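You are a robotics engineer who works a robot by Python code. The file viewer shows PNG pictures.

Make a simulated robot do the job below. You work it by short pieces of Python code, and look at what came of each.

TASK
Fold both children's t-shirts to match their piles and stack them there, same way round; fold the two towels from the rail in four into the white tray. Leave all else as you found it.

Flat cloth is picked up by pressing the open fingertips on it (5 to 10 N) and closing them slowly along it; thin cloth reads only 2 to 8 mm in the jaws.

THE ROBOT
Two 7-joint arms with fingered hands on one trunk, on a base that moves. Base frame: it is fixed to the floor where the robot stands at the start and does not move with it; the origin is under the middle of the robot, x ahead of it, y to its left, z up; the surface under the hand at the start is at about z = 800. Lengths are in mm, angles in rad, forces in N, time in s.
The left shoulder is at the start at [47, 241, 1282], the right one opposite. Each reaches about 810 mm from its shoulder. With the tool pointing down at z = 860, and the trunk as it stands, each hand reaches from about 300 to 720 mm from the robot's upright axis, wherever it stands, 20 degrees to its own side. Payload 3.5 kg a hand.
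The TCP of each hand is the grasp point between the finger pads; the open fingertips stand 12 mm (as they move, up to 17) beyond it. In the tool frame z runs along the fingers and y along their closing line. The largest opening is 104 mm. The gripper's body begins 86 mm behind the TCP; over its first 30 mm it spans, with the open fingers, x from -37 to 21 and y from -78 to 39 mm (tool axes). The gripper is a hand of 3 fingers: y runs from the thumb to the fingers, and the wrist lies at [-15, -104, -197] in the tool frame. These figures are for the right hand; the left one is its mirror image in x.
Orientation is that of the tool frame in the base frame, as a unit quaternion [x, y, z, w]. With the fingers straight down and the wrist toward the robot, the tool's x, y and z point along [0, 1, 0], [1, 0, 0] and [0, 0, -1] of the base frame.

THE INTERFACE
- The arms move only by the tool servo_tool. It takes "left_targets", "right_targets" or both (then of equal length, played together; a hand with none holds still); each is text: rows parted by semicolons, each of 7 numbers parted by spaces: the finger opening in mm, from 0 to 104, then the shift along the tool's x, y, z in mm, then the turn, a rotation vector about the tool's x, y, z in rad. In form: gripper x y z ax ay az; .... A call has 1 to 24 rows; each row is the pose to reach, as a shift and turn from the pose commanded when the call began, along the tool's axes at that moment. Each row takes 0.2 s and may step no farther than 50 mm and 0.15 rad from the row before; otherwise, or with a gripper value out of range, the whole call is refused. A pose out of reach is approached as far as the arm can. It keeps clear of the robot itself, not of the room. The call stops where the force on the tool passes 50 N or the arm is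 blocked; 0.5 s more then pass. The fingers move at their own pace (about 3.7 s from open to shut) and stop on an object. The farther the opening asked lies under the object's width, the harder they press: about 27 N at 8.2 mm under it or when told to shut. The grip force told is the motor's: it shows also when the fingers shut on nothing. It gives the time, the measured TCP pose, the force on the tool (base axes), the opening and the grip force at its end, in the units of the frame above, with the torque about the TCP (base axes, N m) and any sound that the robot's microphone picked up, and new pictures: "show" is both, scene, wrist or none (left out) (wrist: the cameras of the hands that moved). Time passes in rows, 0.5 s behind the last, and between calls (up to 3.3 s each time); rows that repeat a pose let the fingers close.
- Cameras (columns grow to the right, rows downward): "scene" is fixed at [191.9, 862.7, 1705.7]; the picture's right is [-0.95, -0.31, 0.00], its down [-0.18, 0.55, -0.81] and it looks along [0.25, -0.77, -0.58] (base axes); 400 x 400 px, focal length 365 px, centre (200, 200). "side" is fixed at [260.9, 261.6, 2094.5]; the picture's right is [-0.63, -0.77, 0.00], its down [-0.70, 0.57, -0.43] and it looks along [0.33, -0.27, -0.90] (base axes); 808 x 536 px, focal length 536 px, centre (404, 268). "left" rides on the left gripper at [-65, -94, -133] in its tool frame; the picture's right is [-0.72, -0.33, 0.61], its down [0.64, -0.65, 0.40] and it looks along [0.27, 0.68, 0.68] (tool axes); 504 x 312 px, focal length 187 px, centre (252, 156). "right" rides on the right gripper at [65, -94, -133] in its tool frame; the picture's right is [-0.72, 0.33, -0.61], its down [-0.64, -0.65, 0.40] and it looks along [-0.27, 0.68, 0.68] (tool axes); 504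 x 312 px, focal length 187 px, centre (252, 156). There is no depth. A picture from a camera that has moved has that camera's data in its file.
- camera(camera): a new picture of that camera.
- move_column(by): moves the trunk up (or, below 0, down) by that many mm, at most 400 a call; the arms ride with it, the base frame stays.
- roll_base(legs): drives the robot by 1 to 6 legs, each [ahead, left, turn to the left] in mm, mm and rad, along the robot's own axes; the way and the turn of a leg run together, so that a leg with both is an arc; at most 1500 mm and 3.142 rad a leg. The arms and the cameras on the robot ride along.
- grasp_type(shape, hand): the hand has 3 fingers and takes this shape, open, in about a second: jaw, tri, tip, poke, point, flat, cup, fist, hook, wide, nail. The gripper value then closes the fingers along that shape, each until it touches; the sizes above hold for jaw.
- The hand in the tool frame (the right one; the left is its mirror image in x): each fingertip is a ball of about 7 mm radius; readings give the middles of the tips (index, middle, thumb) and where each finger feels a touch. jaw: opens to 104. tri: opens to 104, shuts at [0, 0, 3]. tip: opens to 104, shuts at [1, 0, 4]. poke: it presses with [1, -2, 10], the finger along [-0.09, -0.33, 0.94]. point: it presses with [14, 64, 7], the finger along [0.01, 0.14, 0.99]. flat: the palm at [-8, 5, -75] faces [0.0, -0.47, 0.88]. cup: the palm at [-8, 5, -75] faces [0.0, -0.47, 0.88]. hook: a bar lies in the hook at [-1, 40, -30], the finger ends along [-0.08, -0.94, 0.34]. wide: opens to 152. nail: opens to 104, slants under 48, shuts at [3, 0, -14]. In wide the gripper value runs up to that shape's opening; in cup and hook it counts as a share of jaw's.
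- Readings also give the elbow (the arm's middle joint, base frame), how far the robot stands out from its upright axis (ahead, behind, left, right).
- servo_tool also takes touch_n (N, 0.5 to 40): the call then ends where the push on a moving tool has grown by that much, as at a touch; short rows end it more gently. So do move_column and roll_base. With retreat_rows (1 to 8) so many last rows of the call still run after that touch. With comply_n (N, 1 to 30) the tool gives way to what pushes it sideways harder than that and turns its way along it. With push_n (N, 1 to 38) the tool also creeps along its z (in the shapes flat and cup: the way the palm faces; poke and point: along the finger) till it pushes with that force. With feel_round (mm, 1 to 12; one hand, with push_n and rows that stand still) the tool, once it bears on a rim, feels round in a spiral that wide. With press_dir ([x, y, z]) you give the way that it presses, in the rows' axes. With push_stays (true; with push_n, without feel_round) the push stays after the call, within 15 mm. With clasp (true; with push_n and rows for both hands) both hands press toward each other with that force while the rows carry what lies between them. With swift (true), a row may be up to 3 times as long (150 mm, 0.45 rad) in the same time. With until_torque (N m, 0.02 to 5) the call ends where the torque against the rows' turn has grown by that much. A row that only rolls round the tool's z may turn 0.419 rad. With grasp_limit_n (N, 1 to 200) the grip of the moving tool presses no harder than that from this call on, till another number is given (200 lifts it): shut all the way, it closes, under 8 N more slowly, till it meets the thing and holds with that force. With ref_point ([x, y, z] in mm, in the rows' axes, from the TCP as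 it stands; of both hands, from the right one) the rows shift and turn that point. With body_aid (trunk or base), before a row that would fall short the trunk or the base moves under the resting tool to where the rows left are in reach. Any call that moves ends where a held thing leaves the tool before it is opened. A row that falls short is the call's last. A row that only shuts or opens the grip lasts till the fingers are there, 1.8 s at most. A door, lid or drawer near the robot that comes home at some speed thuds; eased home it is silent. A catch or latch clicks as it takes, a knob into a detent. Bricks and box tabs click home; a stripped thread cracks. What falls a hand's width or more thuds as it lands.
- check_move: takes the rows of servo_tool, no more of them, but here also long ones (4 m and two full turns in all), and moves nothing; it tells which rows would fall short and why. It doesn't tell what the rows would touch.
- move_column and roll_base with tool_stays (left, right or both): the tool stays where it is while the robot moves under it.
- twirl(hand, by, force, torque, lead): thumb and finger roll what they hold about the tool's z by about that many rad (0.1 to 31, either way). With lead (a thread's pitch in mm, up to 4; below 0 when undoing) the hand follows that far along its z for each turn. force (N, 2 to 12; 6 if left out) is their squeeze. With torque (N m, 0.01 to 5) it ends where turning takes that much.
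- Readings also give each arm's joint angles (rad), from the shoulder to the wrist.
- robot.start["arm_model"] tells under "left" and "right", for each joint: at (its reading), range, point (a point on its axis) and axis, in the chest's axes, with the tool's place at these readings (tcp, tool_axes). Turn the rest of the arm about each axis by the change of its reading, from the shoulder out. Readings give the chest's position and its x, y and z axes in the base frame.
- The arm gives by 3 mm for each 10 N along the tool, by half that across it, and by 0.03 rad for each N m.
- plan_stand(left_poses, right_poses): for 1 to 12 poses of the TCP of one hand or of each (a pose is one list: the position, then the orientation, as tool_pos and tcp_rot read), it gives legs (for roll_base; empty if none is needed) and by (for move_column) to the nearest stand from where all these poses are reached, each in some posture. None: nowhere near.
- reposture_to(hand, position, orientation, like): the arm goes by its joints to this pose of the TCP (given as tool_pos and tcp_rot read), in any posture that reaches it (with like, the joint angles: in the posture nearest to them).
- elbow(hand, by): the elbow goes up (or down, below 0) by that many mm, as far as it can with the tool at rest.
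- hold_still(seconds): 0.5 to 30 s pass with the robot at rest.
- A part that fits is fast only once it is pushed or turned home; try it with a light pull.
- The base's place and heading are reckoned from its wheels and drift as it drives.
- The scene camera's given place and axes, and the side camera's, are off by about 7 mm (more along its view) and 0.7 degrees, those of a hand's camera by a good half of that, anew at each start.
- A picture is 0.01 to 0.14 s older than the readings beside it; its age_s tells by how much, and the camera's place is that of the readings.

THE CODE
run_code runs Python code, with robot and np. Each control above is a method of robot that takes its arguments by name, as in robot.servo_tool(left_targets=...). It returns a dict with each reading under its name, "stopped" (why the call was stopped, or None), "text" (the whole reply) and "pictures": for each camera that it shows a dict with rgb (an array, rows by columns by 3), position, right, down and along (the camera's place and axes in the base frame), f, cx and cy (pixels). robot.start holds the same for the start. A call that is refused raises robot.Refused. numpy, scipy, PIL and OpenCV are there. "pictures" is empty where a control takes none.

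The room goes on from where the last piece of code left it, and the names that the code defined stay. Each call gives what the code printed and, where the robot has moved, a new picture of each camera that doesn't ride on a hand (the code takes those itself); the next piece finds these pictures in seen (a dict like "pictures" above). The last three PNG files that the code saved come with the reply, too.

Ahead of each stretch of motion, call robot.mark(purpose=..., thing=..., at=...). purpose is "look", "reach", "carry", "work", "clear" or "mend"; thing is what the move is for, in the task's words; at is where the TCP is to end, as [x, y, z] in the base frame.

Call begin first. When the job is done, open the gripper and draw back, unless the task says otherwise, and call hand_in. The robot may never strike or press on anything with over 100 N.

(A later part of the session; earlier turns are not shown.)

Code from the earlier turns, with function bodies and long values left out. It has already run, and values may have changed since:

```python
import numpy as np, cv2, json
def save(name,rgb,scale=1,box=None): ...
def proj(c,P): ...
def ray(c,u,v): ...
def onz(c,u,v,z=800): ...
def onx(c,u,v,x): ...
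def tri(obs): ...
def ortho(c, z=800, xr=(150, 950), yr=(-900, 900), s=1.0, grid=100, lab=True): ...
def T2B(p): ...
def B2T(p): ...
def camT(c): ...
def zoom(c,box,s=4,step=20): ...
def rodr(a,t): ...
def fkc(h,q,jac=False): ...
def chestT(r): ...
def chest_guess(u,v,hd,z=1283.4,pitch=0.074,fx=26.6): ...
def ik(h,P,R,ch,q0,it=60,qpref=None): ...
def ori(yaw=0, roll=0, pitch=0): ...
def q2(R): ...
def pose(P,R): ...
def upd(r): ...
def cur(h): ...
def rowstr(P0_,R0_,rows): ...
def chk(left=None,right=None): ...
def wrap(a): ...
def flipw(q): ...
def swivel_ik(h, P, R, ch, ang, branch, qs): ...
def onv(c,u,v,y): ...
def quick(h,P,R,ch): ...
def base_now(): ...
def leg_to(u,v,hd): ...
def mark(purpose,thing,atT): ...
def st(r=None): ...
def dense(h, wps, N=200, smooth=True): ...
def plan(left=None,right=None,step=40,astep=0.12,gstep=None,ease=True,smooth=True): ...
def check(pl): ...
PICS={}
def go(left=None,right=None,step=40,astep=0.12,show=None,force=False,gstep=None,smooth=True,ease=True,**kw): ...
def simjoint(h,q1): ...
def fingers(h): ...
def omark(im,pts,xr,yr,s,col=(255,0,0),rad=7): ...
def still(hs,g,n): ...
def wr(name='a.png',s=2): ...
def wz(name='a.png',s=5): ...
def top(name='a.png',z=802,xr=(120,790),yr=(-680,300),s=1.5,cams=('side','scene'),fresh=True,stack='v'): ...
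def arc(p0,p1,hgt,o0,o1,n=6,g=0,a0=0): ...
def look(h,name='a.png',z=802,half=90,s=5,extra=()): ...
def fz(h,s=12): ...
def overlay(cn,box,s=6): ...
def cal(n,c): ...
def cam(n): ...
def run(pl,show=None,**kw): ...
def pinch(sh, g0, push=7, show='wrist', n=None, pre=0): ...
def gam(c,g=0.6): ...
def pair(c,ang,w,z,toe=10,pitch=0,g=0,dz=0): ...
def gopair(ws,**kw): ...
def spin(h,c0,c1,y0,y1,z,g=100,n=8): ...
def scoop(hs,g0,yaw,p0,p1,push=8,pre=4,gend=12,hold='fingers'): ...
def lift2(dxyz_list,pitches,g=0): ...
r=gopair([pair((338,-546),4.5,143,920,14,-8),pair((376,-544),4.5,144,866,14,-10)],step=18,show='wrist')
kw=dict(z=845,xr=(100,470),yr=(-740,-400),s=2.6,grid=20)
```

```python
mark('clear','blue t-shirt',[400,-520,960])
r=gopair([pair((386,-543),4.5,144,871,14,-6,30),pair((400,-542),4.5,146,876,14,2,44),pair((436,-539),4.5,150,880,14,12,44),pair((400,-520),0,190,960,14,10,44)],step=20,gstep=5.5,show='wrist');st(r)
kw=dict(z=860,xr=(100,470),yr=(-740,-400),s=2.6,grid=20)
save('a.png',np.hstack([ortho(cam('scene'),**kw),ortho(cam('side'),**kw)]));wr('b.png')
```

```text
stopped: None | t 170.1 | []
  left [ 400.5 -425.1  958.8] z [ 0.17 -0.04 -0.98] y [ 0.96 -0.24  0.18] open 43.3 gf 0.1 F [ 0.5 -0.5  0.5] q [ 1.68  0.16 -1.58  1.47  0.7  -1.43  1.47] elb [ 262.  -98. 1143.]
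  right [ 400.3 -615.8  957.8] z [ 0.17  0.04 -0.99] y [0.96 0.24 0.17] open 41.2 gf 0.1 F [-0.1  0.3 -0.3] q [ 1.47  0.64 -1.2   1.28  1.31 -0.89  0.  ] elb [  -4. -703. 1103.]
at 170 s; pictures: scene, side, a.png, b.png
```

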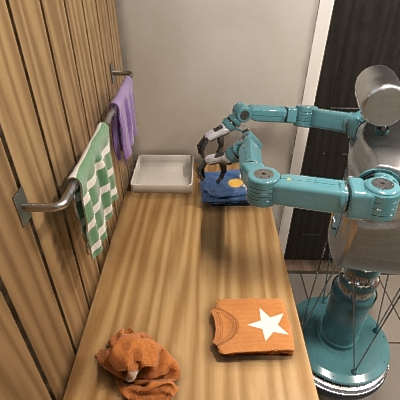

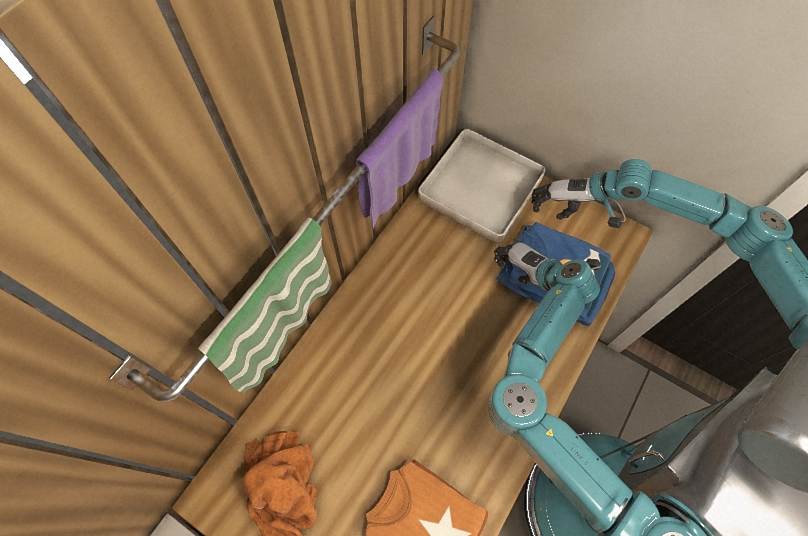

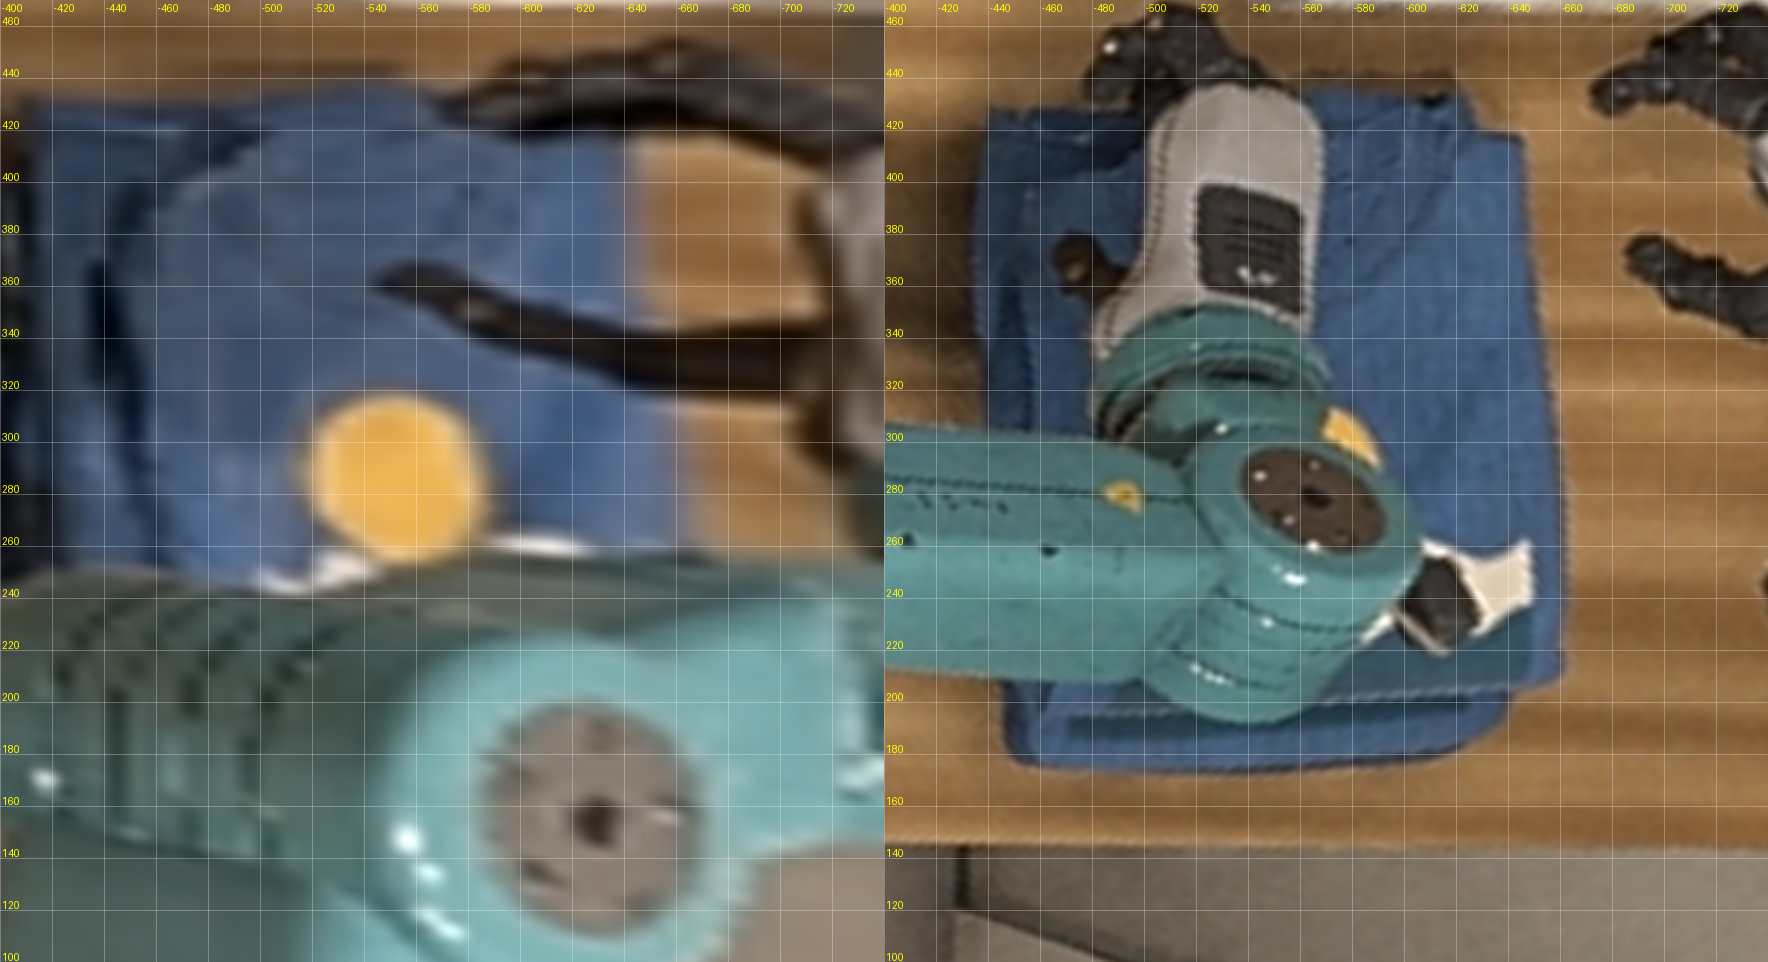

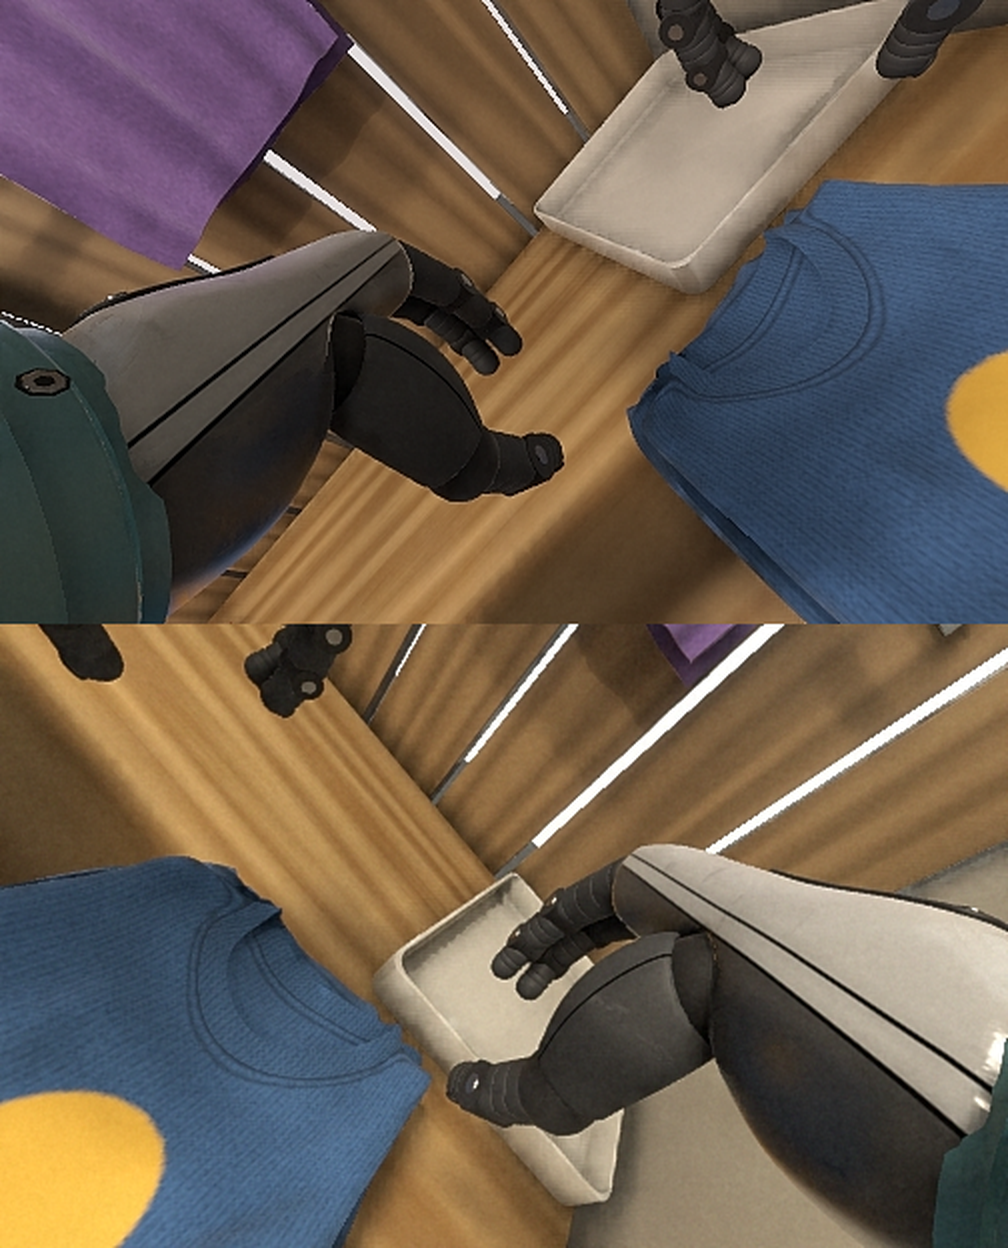

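```python
mark('reach','orange t-shirt',[520,130,958])
r=upd(robot.roll_base(legs=[leg_to(-100,130,0)]));st(r);print(base_now())
cam('left');cam('right');wr('b.png')
kw=dict(z=858,xr=(100,470),yr=(-740,-400),s=2.6,grid=20)
save('a.png',np.hstack([ortho(cam('scene'),**kw),ortho(cam('side'),**kw)]))
save('c.png',np.hstack([zoom(gam(PICS['side'],.8),(220,416,340,536),7.5,10),zoom(gam(PICS['scene'],.8),(80,290,200,410),7.5,10)]))
```

```text
stopped: None | t 172.7 | []
  left [522.8 125.6 958.9] z [ 0.17  0.01 -0.98] y [0.98 0.09 0.17] open 43.3 gf 0.0 F [ 0.1 -0.7  0.7] q [ 1.68  0.16 -1.58  1.46  0.7  -1.43  1.47] elb [ 284.  388. 1143.]
  right [585.7 -53.7 958.5] z [ 0.14  0.1  -0.98] y [0.82 0.54 0.17] open 41.2 gf 0.1 F [-0.2  0.2  0.1] q [ 1.47  0.64 -1.19  1.28  1.31 -0.89  0.  ] elb [ 233. -270. 1103.]
(np.float64(-100.5618957795642), np.float64(124.78263147257339), np.float64(-0.00015926535897931027))
at 173 s; pictures: scene, side, b.png, a.png, c.png
```

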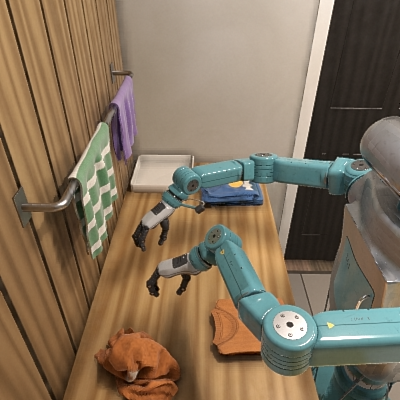

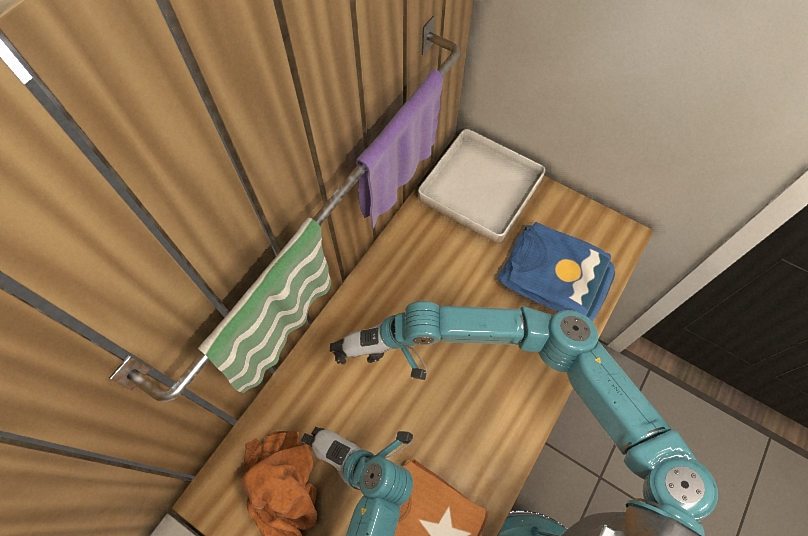

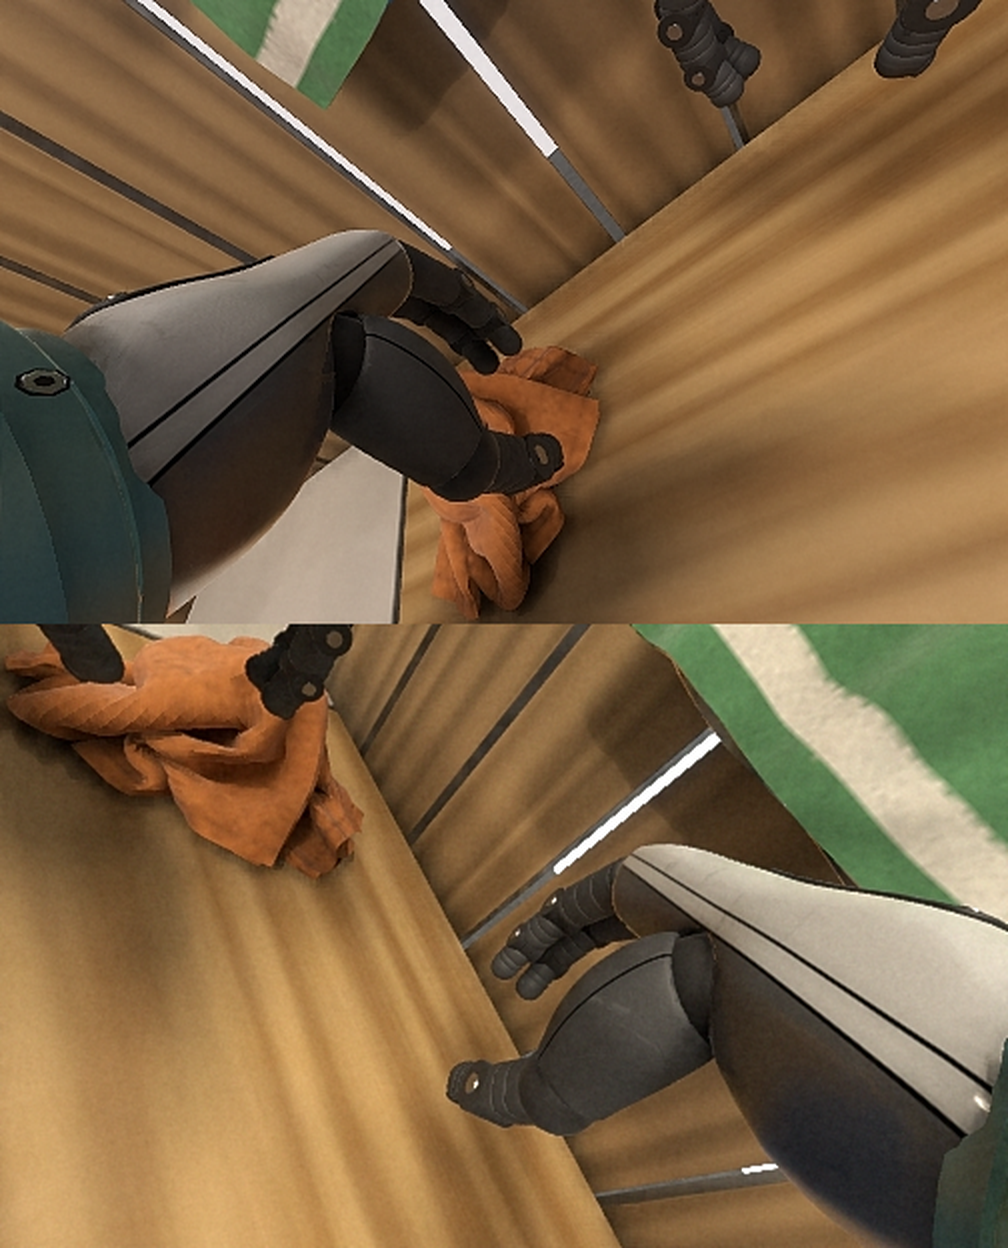

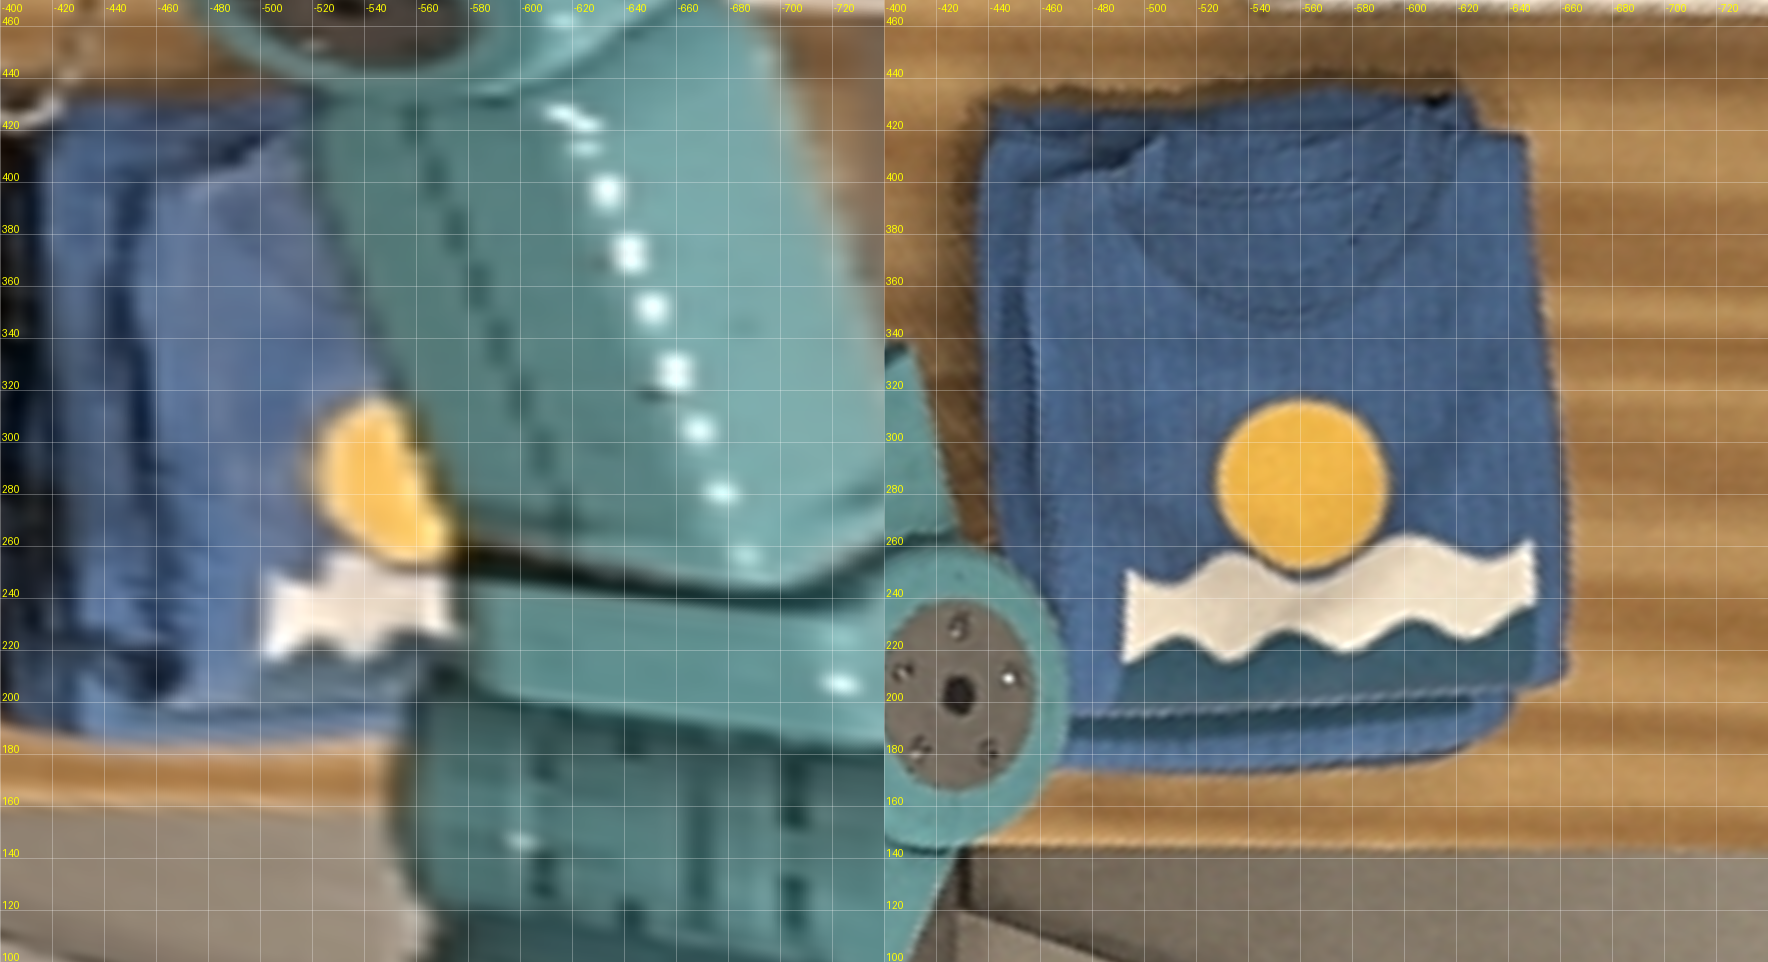

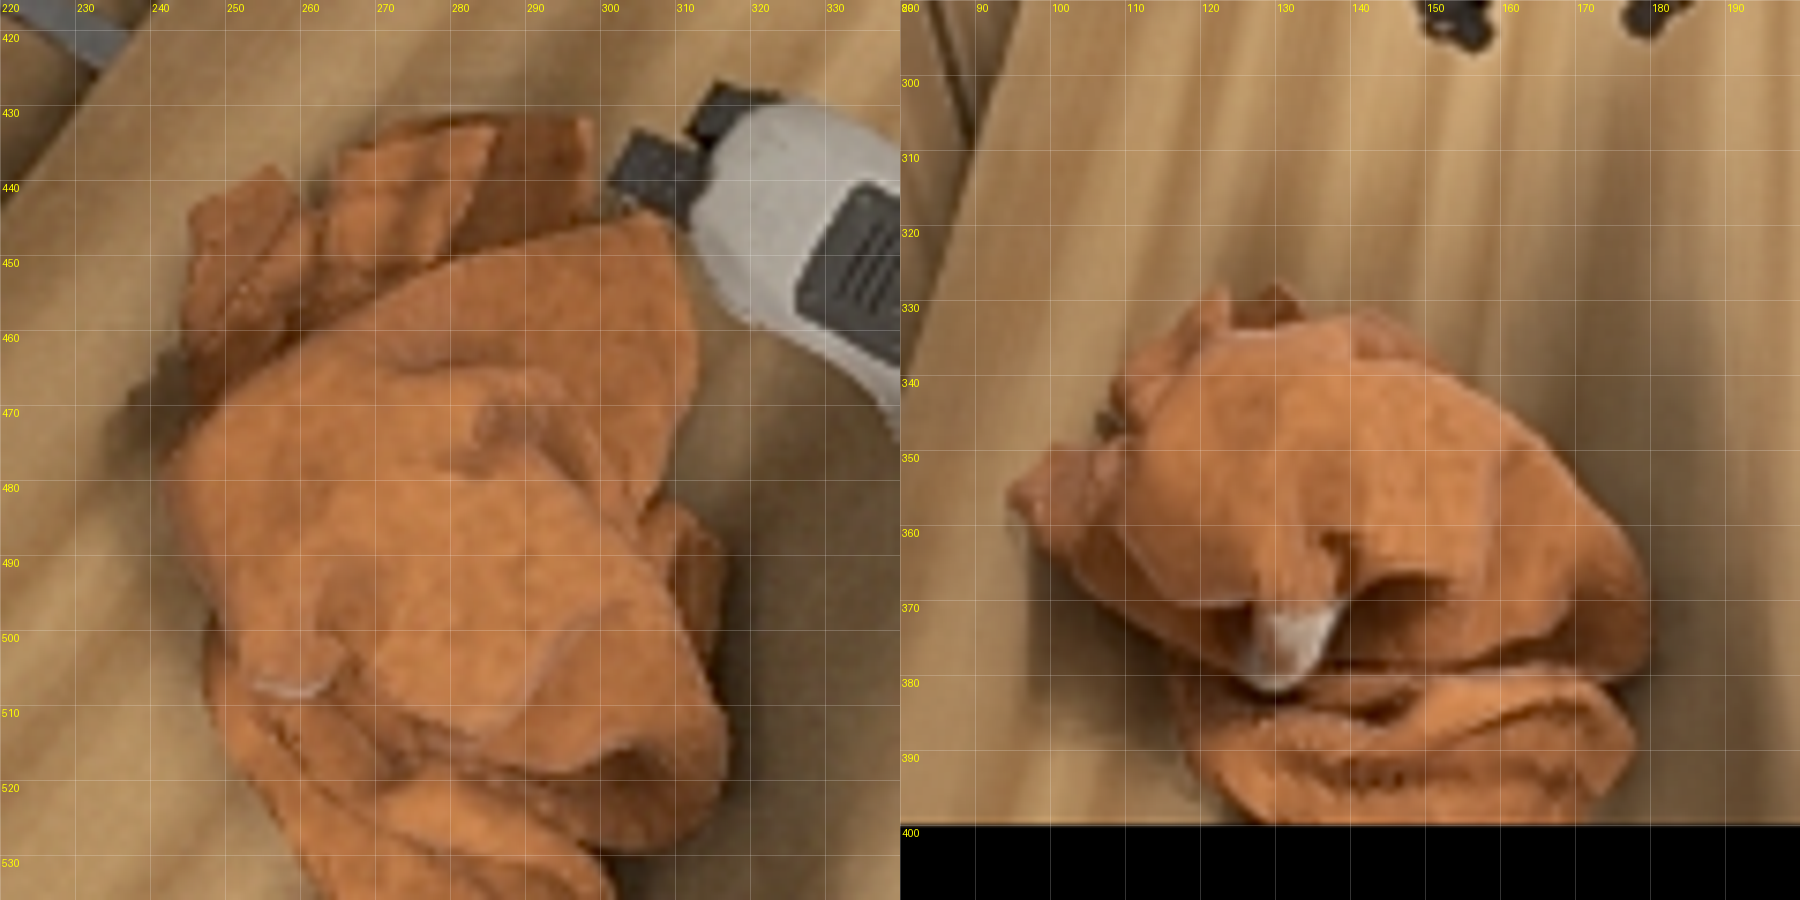

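```python
save('a.png',zoom(gam(PICS['right'],.8),(0,0,200,140),8,20))
save('b.png',zoom(gam(PICS['left'],.8),(200,160,320,312),7,20))
```

```text
at 173 s; pictures: a.png, b.png
```

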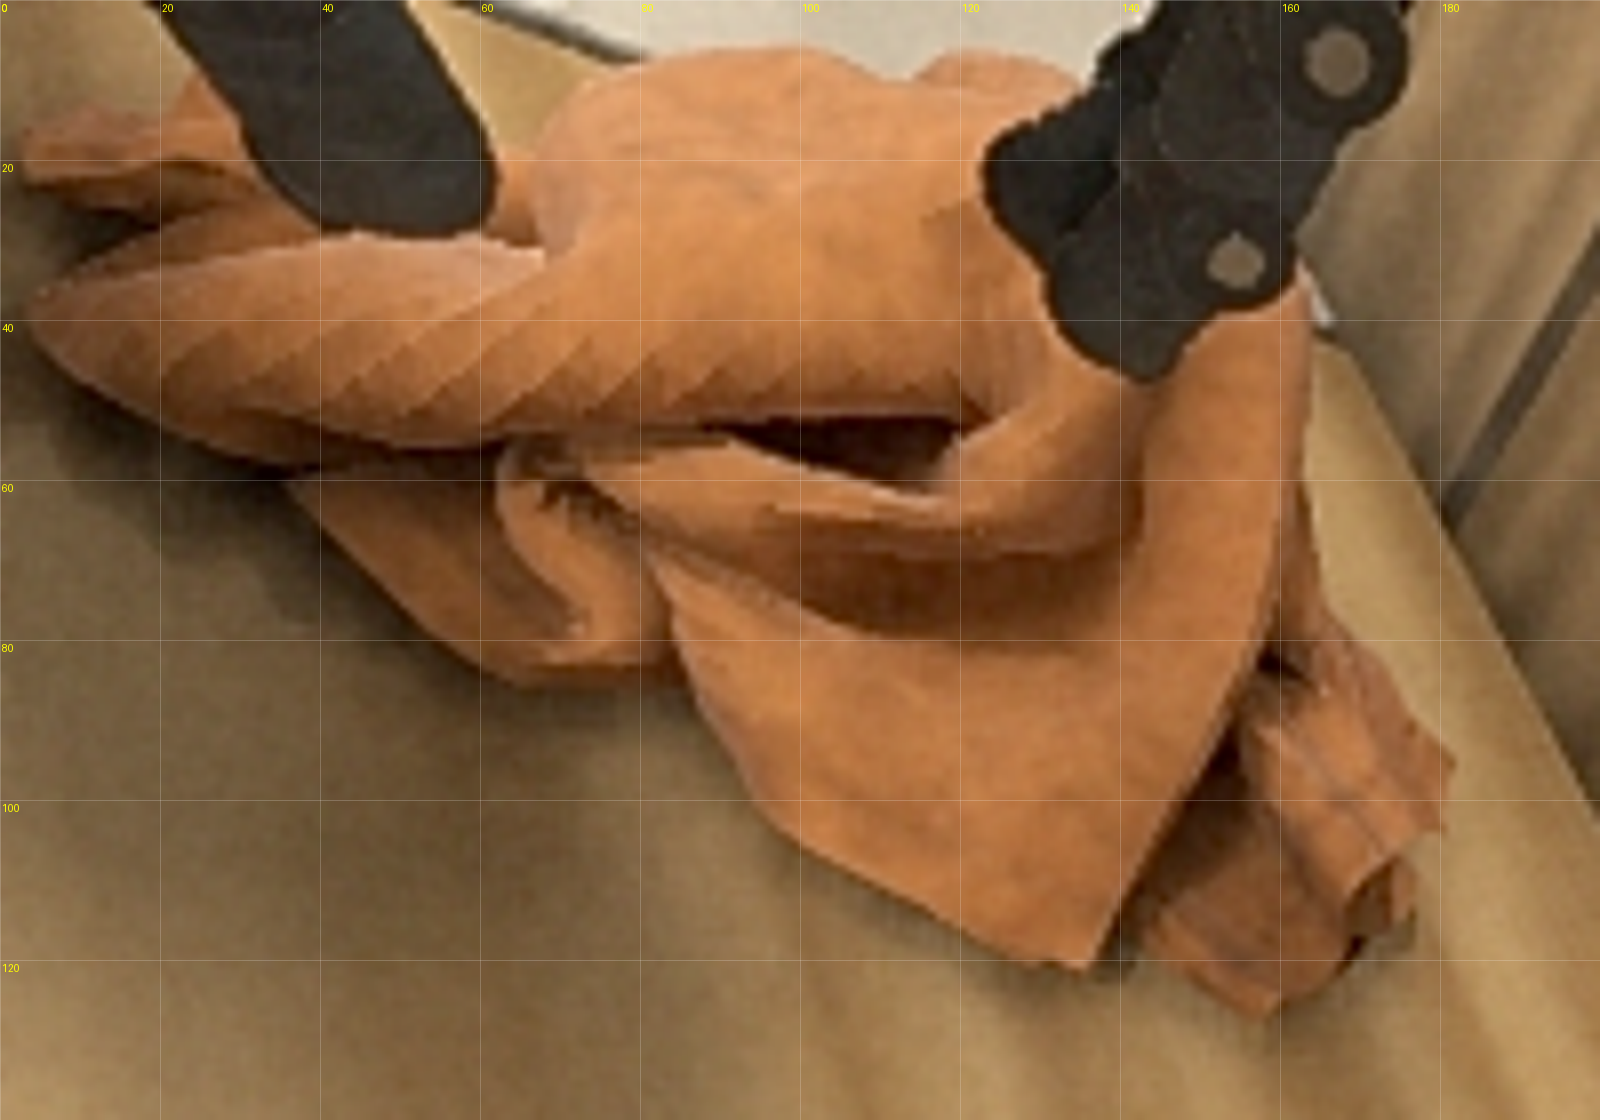

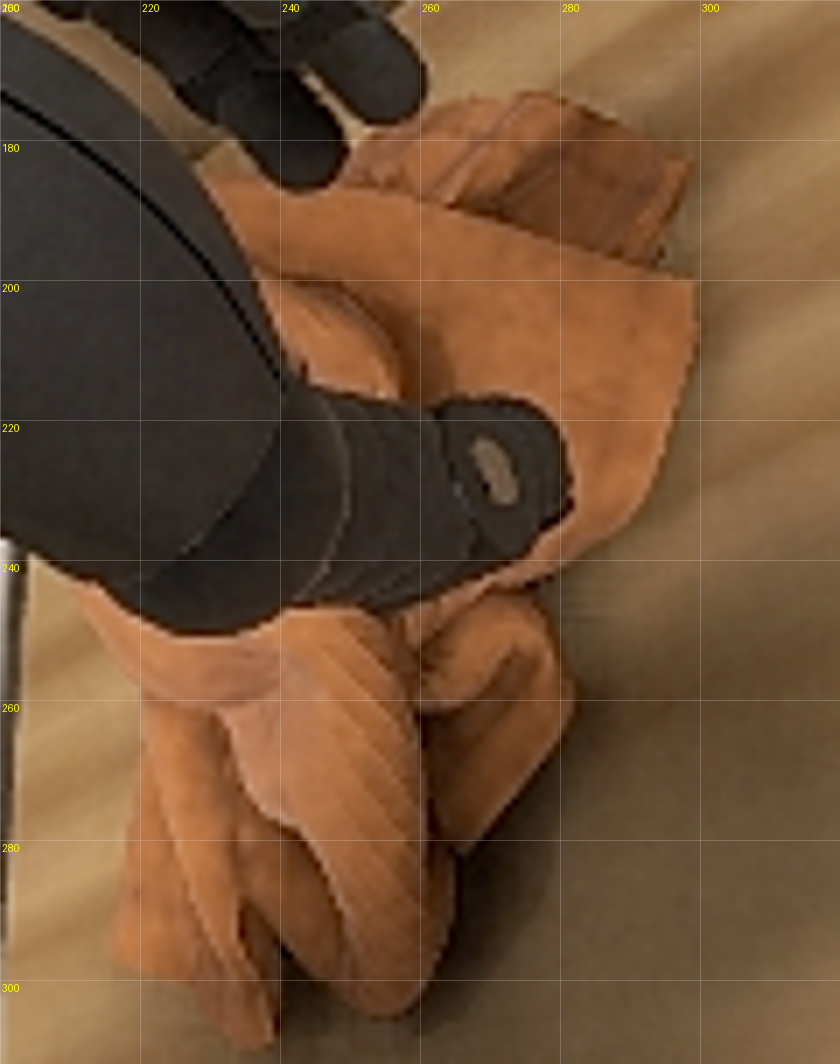

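```python
L,R_,sd=PICS['left'],PICS['right'],PICS['side']
print('corner',tri([(L,299.5,200.3),(R_,136,121)]),tri([(L,299.5,200.3),(R_,136,121),(sd,308,444.5)]))
print('hem bend',tri([(L,290,234),(R_,95,101)]))
print('side seam pt',tri([(L,262,189.5),(R_,157,80)]))
print('sleeve corner',tri([(L,299,183),(R_,158,127)]))
kw=dict(z=812,xr=(500,720),yr=(100,300),s=4,grid=20)
save('a.png',np.hstack([ortho(gam(sd,.8),**kw),ortho(gam(L,.8),**kw)]))
```

```text
corner (array([593.6, 140.1, 816.6]), array([0.8, 0.8])) (array([594.9, 139.9, 816.2]), array([0.8, 1.8, 2.2]))
hem bend (array([550.9, 175.6, 815.6]), array([1.4, 1.4]))
side seam pt (array([615.9, 175.6, 871.4]), array([3.8, 3.8]))
sleeve corner (array([625.2, 129. , 815.7]), array([0.7, 0.7]))
at 173 s; pictures: a.png
```

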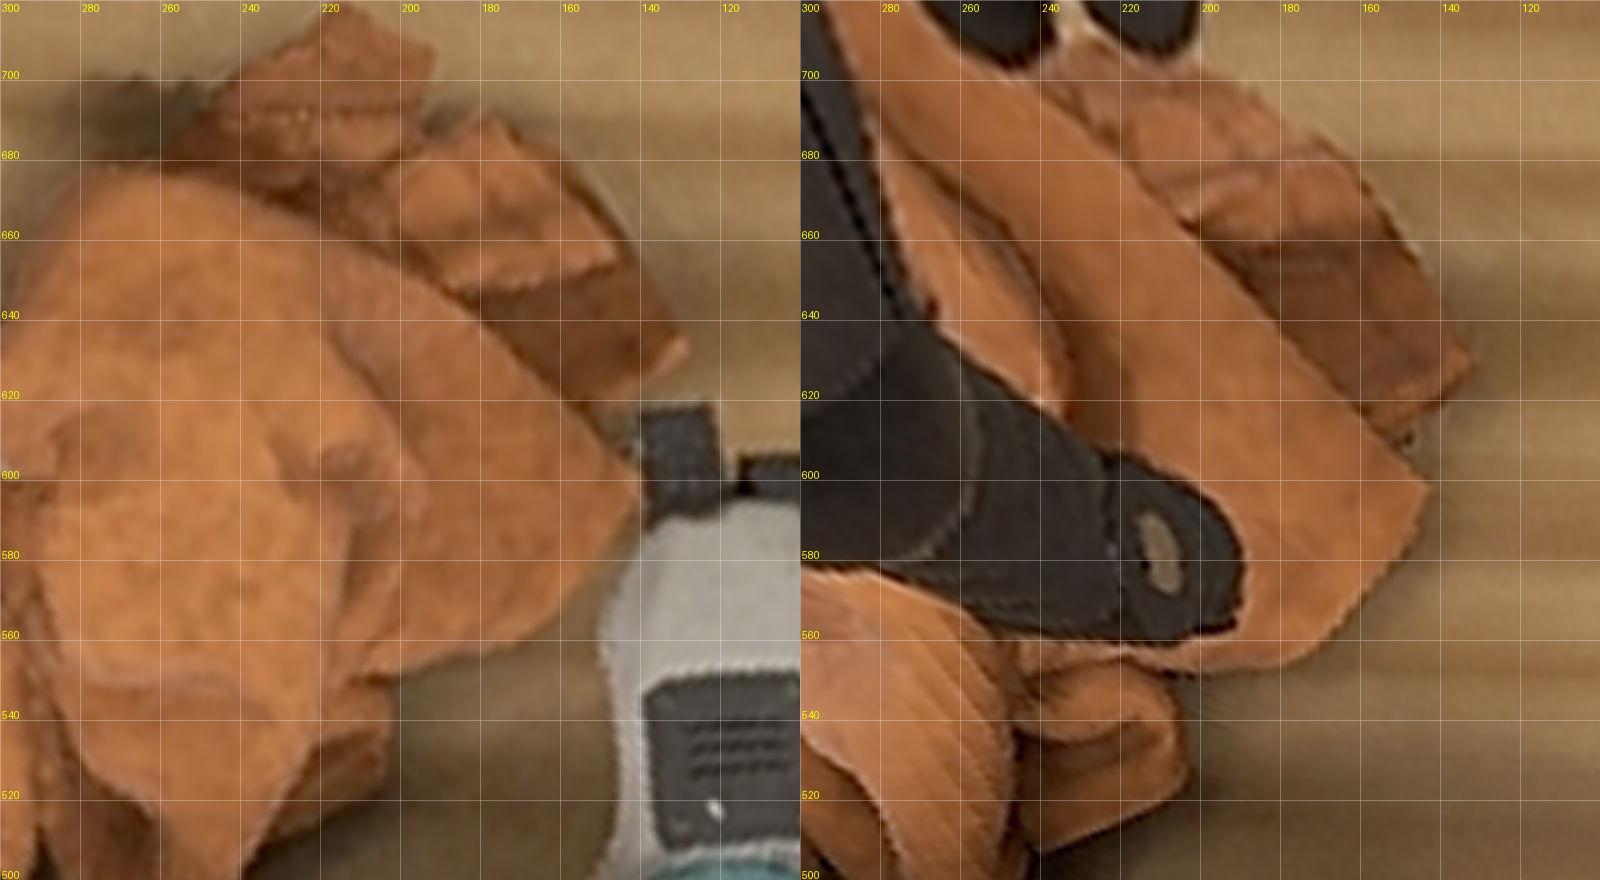

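```python
import inspect
for n in ('side','scene','left','right'): cam(n)
save('a.png',PICS['side']['rgb'],1.6)
save('b.png',PICS['scene']['rgb'],2.5)
wr('c.png',2)
```

```text
at 173 s; pictures: a.png, b.png, c.png
```

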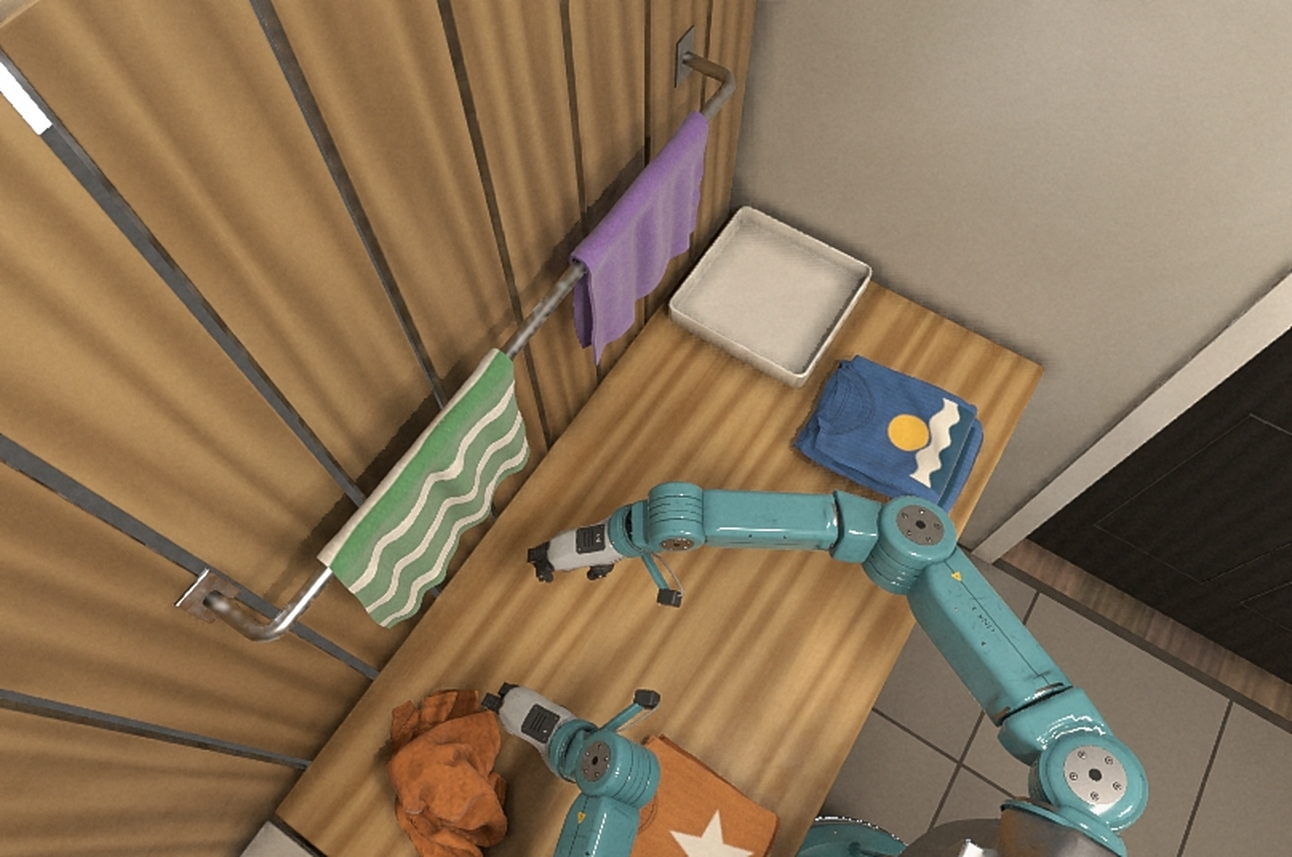

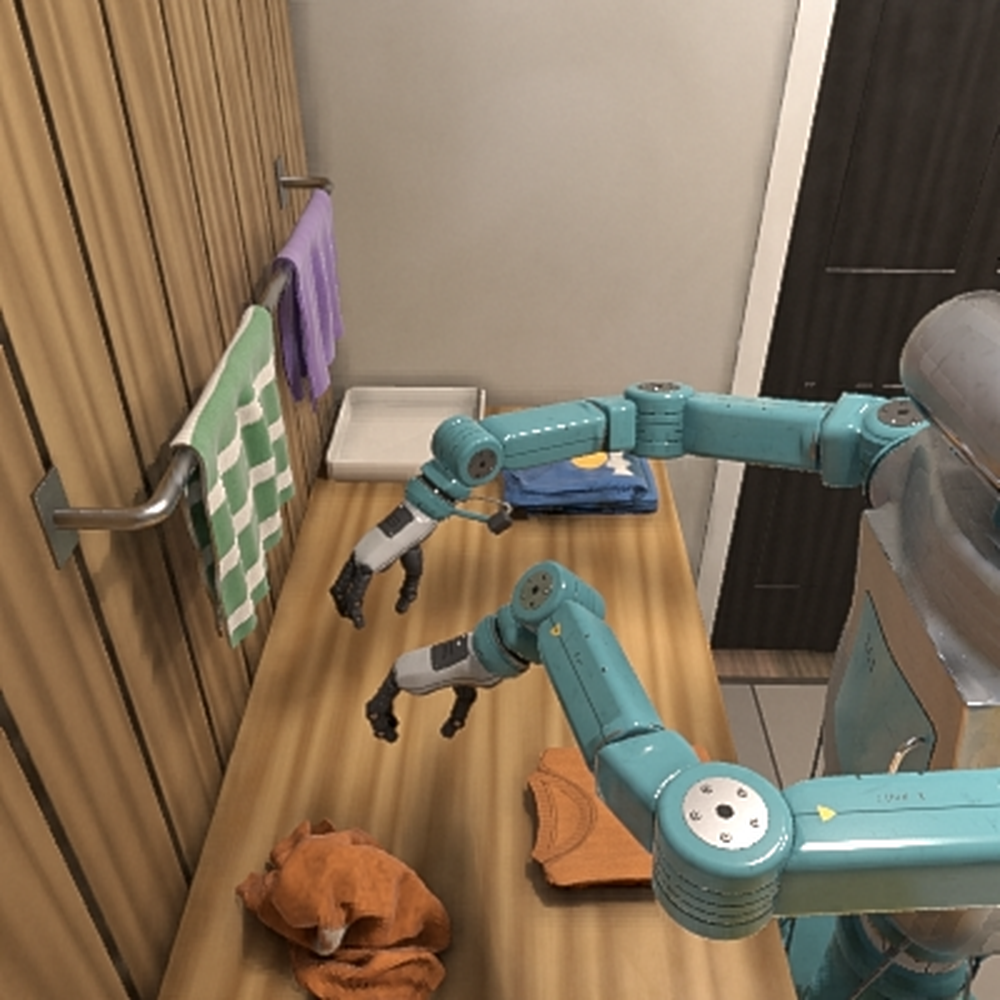

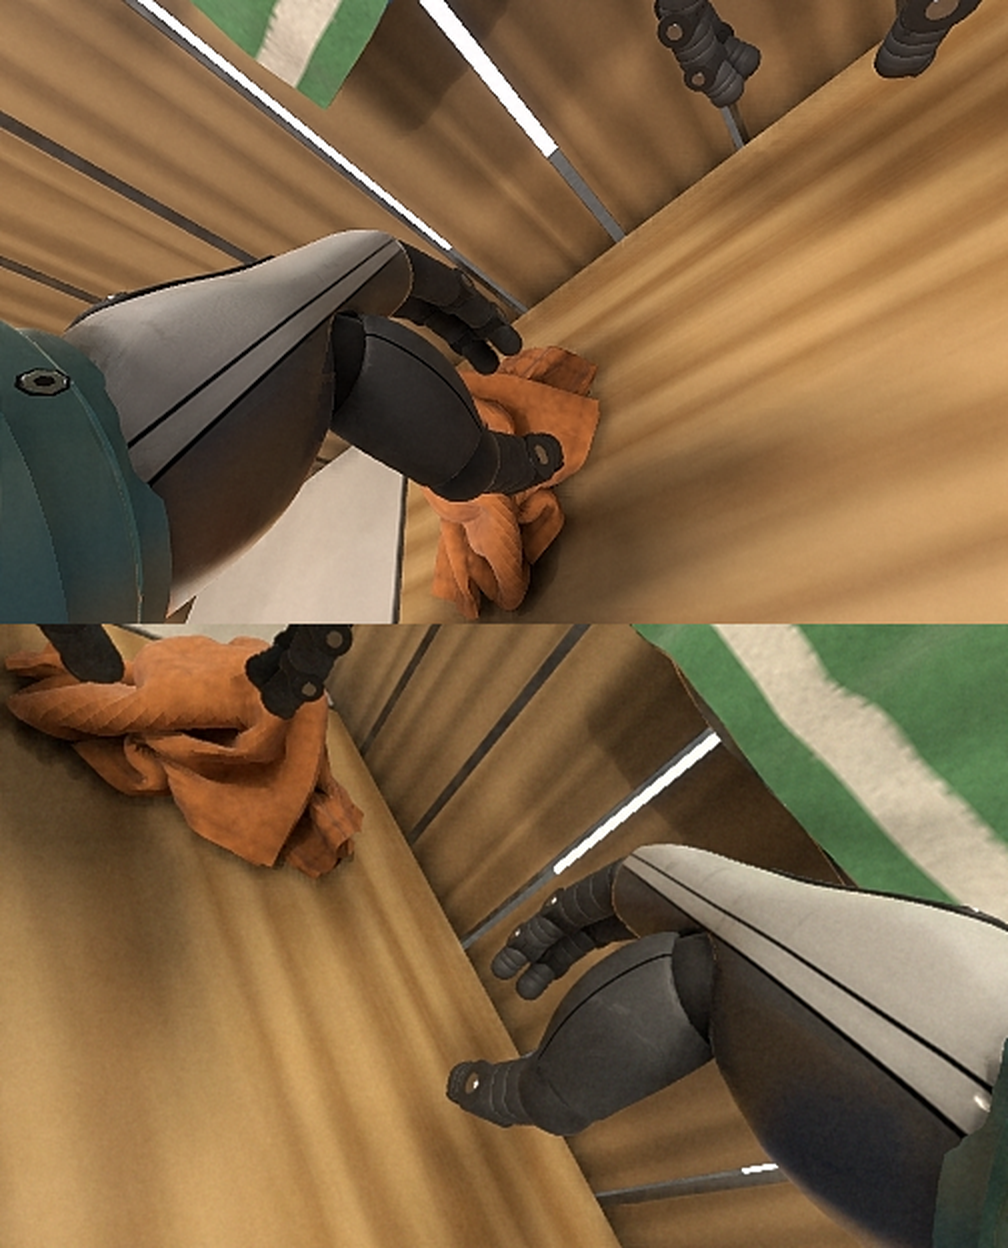

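```python
save('a.png',zoom(gam(PICS['right'],0.8),(0,0,200,140),6,20))
save('b.png',zoom(gam(PICS['left'],0.8),(200,150,330,312),6,20))
save('c.png',zoom(gam(PICS['side'],0.8),(230,415,340,536),8,20))
st()
print(base_now())
```

```text
left [522.8 125.6 958.9] z [ 0.17  0.01 -0.98] y [0.98 0.09 0.17] open 43.3 gf 0.0 F [ 0.1 -0.7  0.7] q [ 1.68  0.16 -1.58  1.46  0.7  -1.43  1.47] elb [ 284.  388. 1143.]
  right [585.7 -53.7 958.5] z [ 0.14  0.1  -0.98] y [0.82 0.54 0.17] open 41.2 gf 0.1 F [-0.2  0.2  0.1] q [ 1.47  0.64 -1.19  1.28  1.31 -0.89  0.  ] elb [ 233. -270. 1103.]
(np.float64(-100.5618957795642), np.float64(124.78263147257339), np.float64(-0.00015926535897931027))
at 173 s; pictures: a.png, b.png, c.png
```

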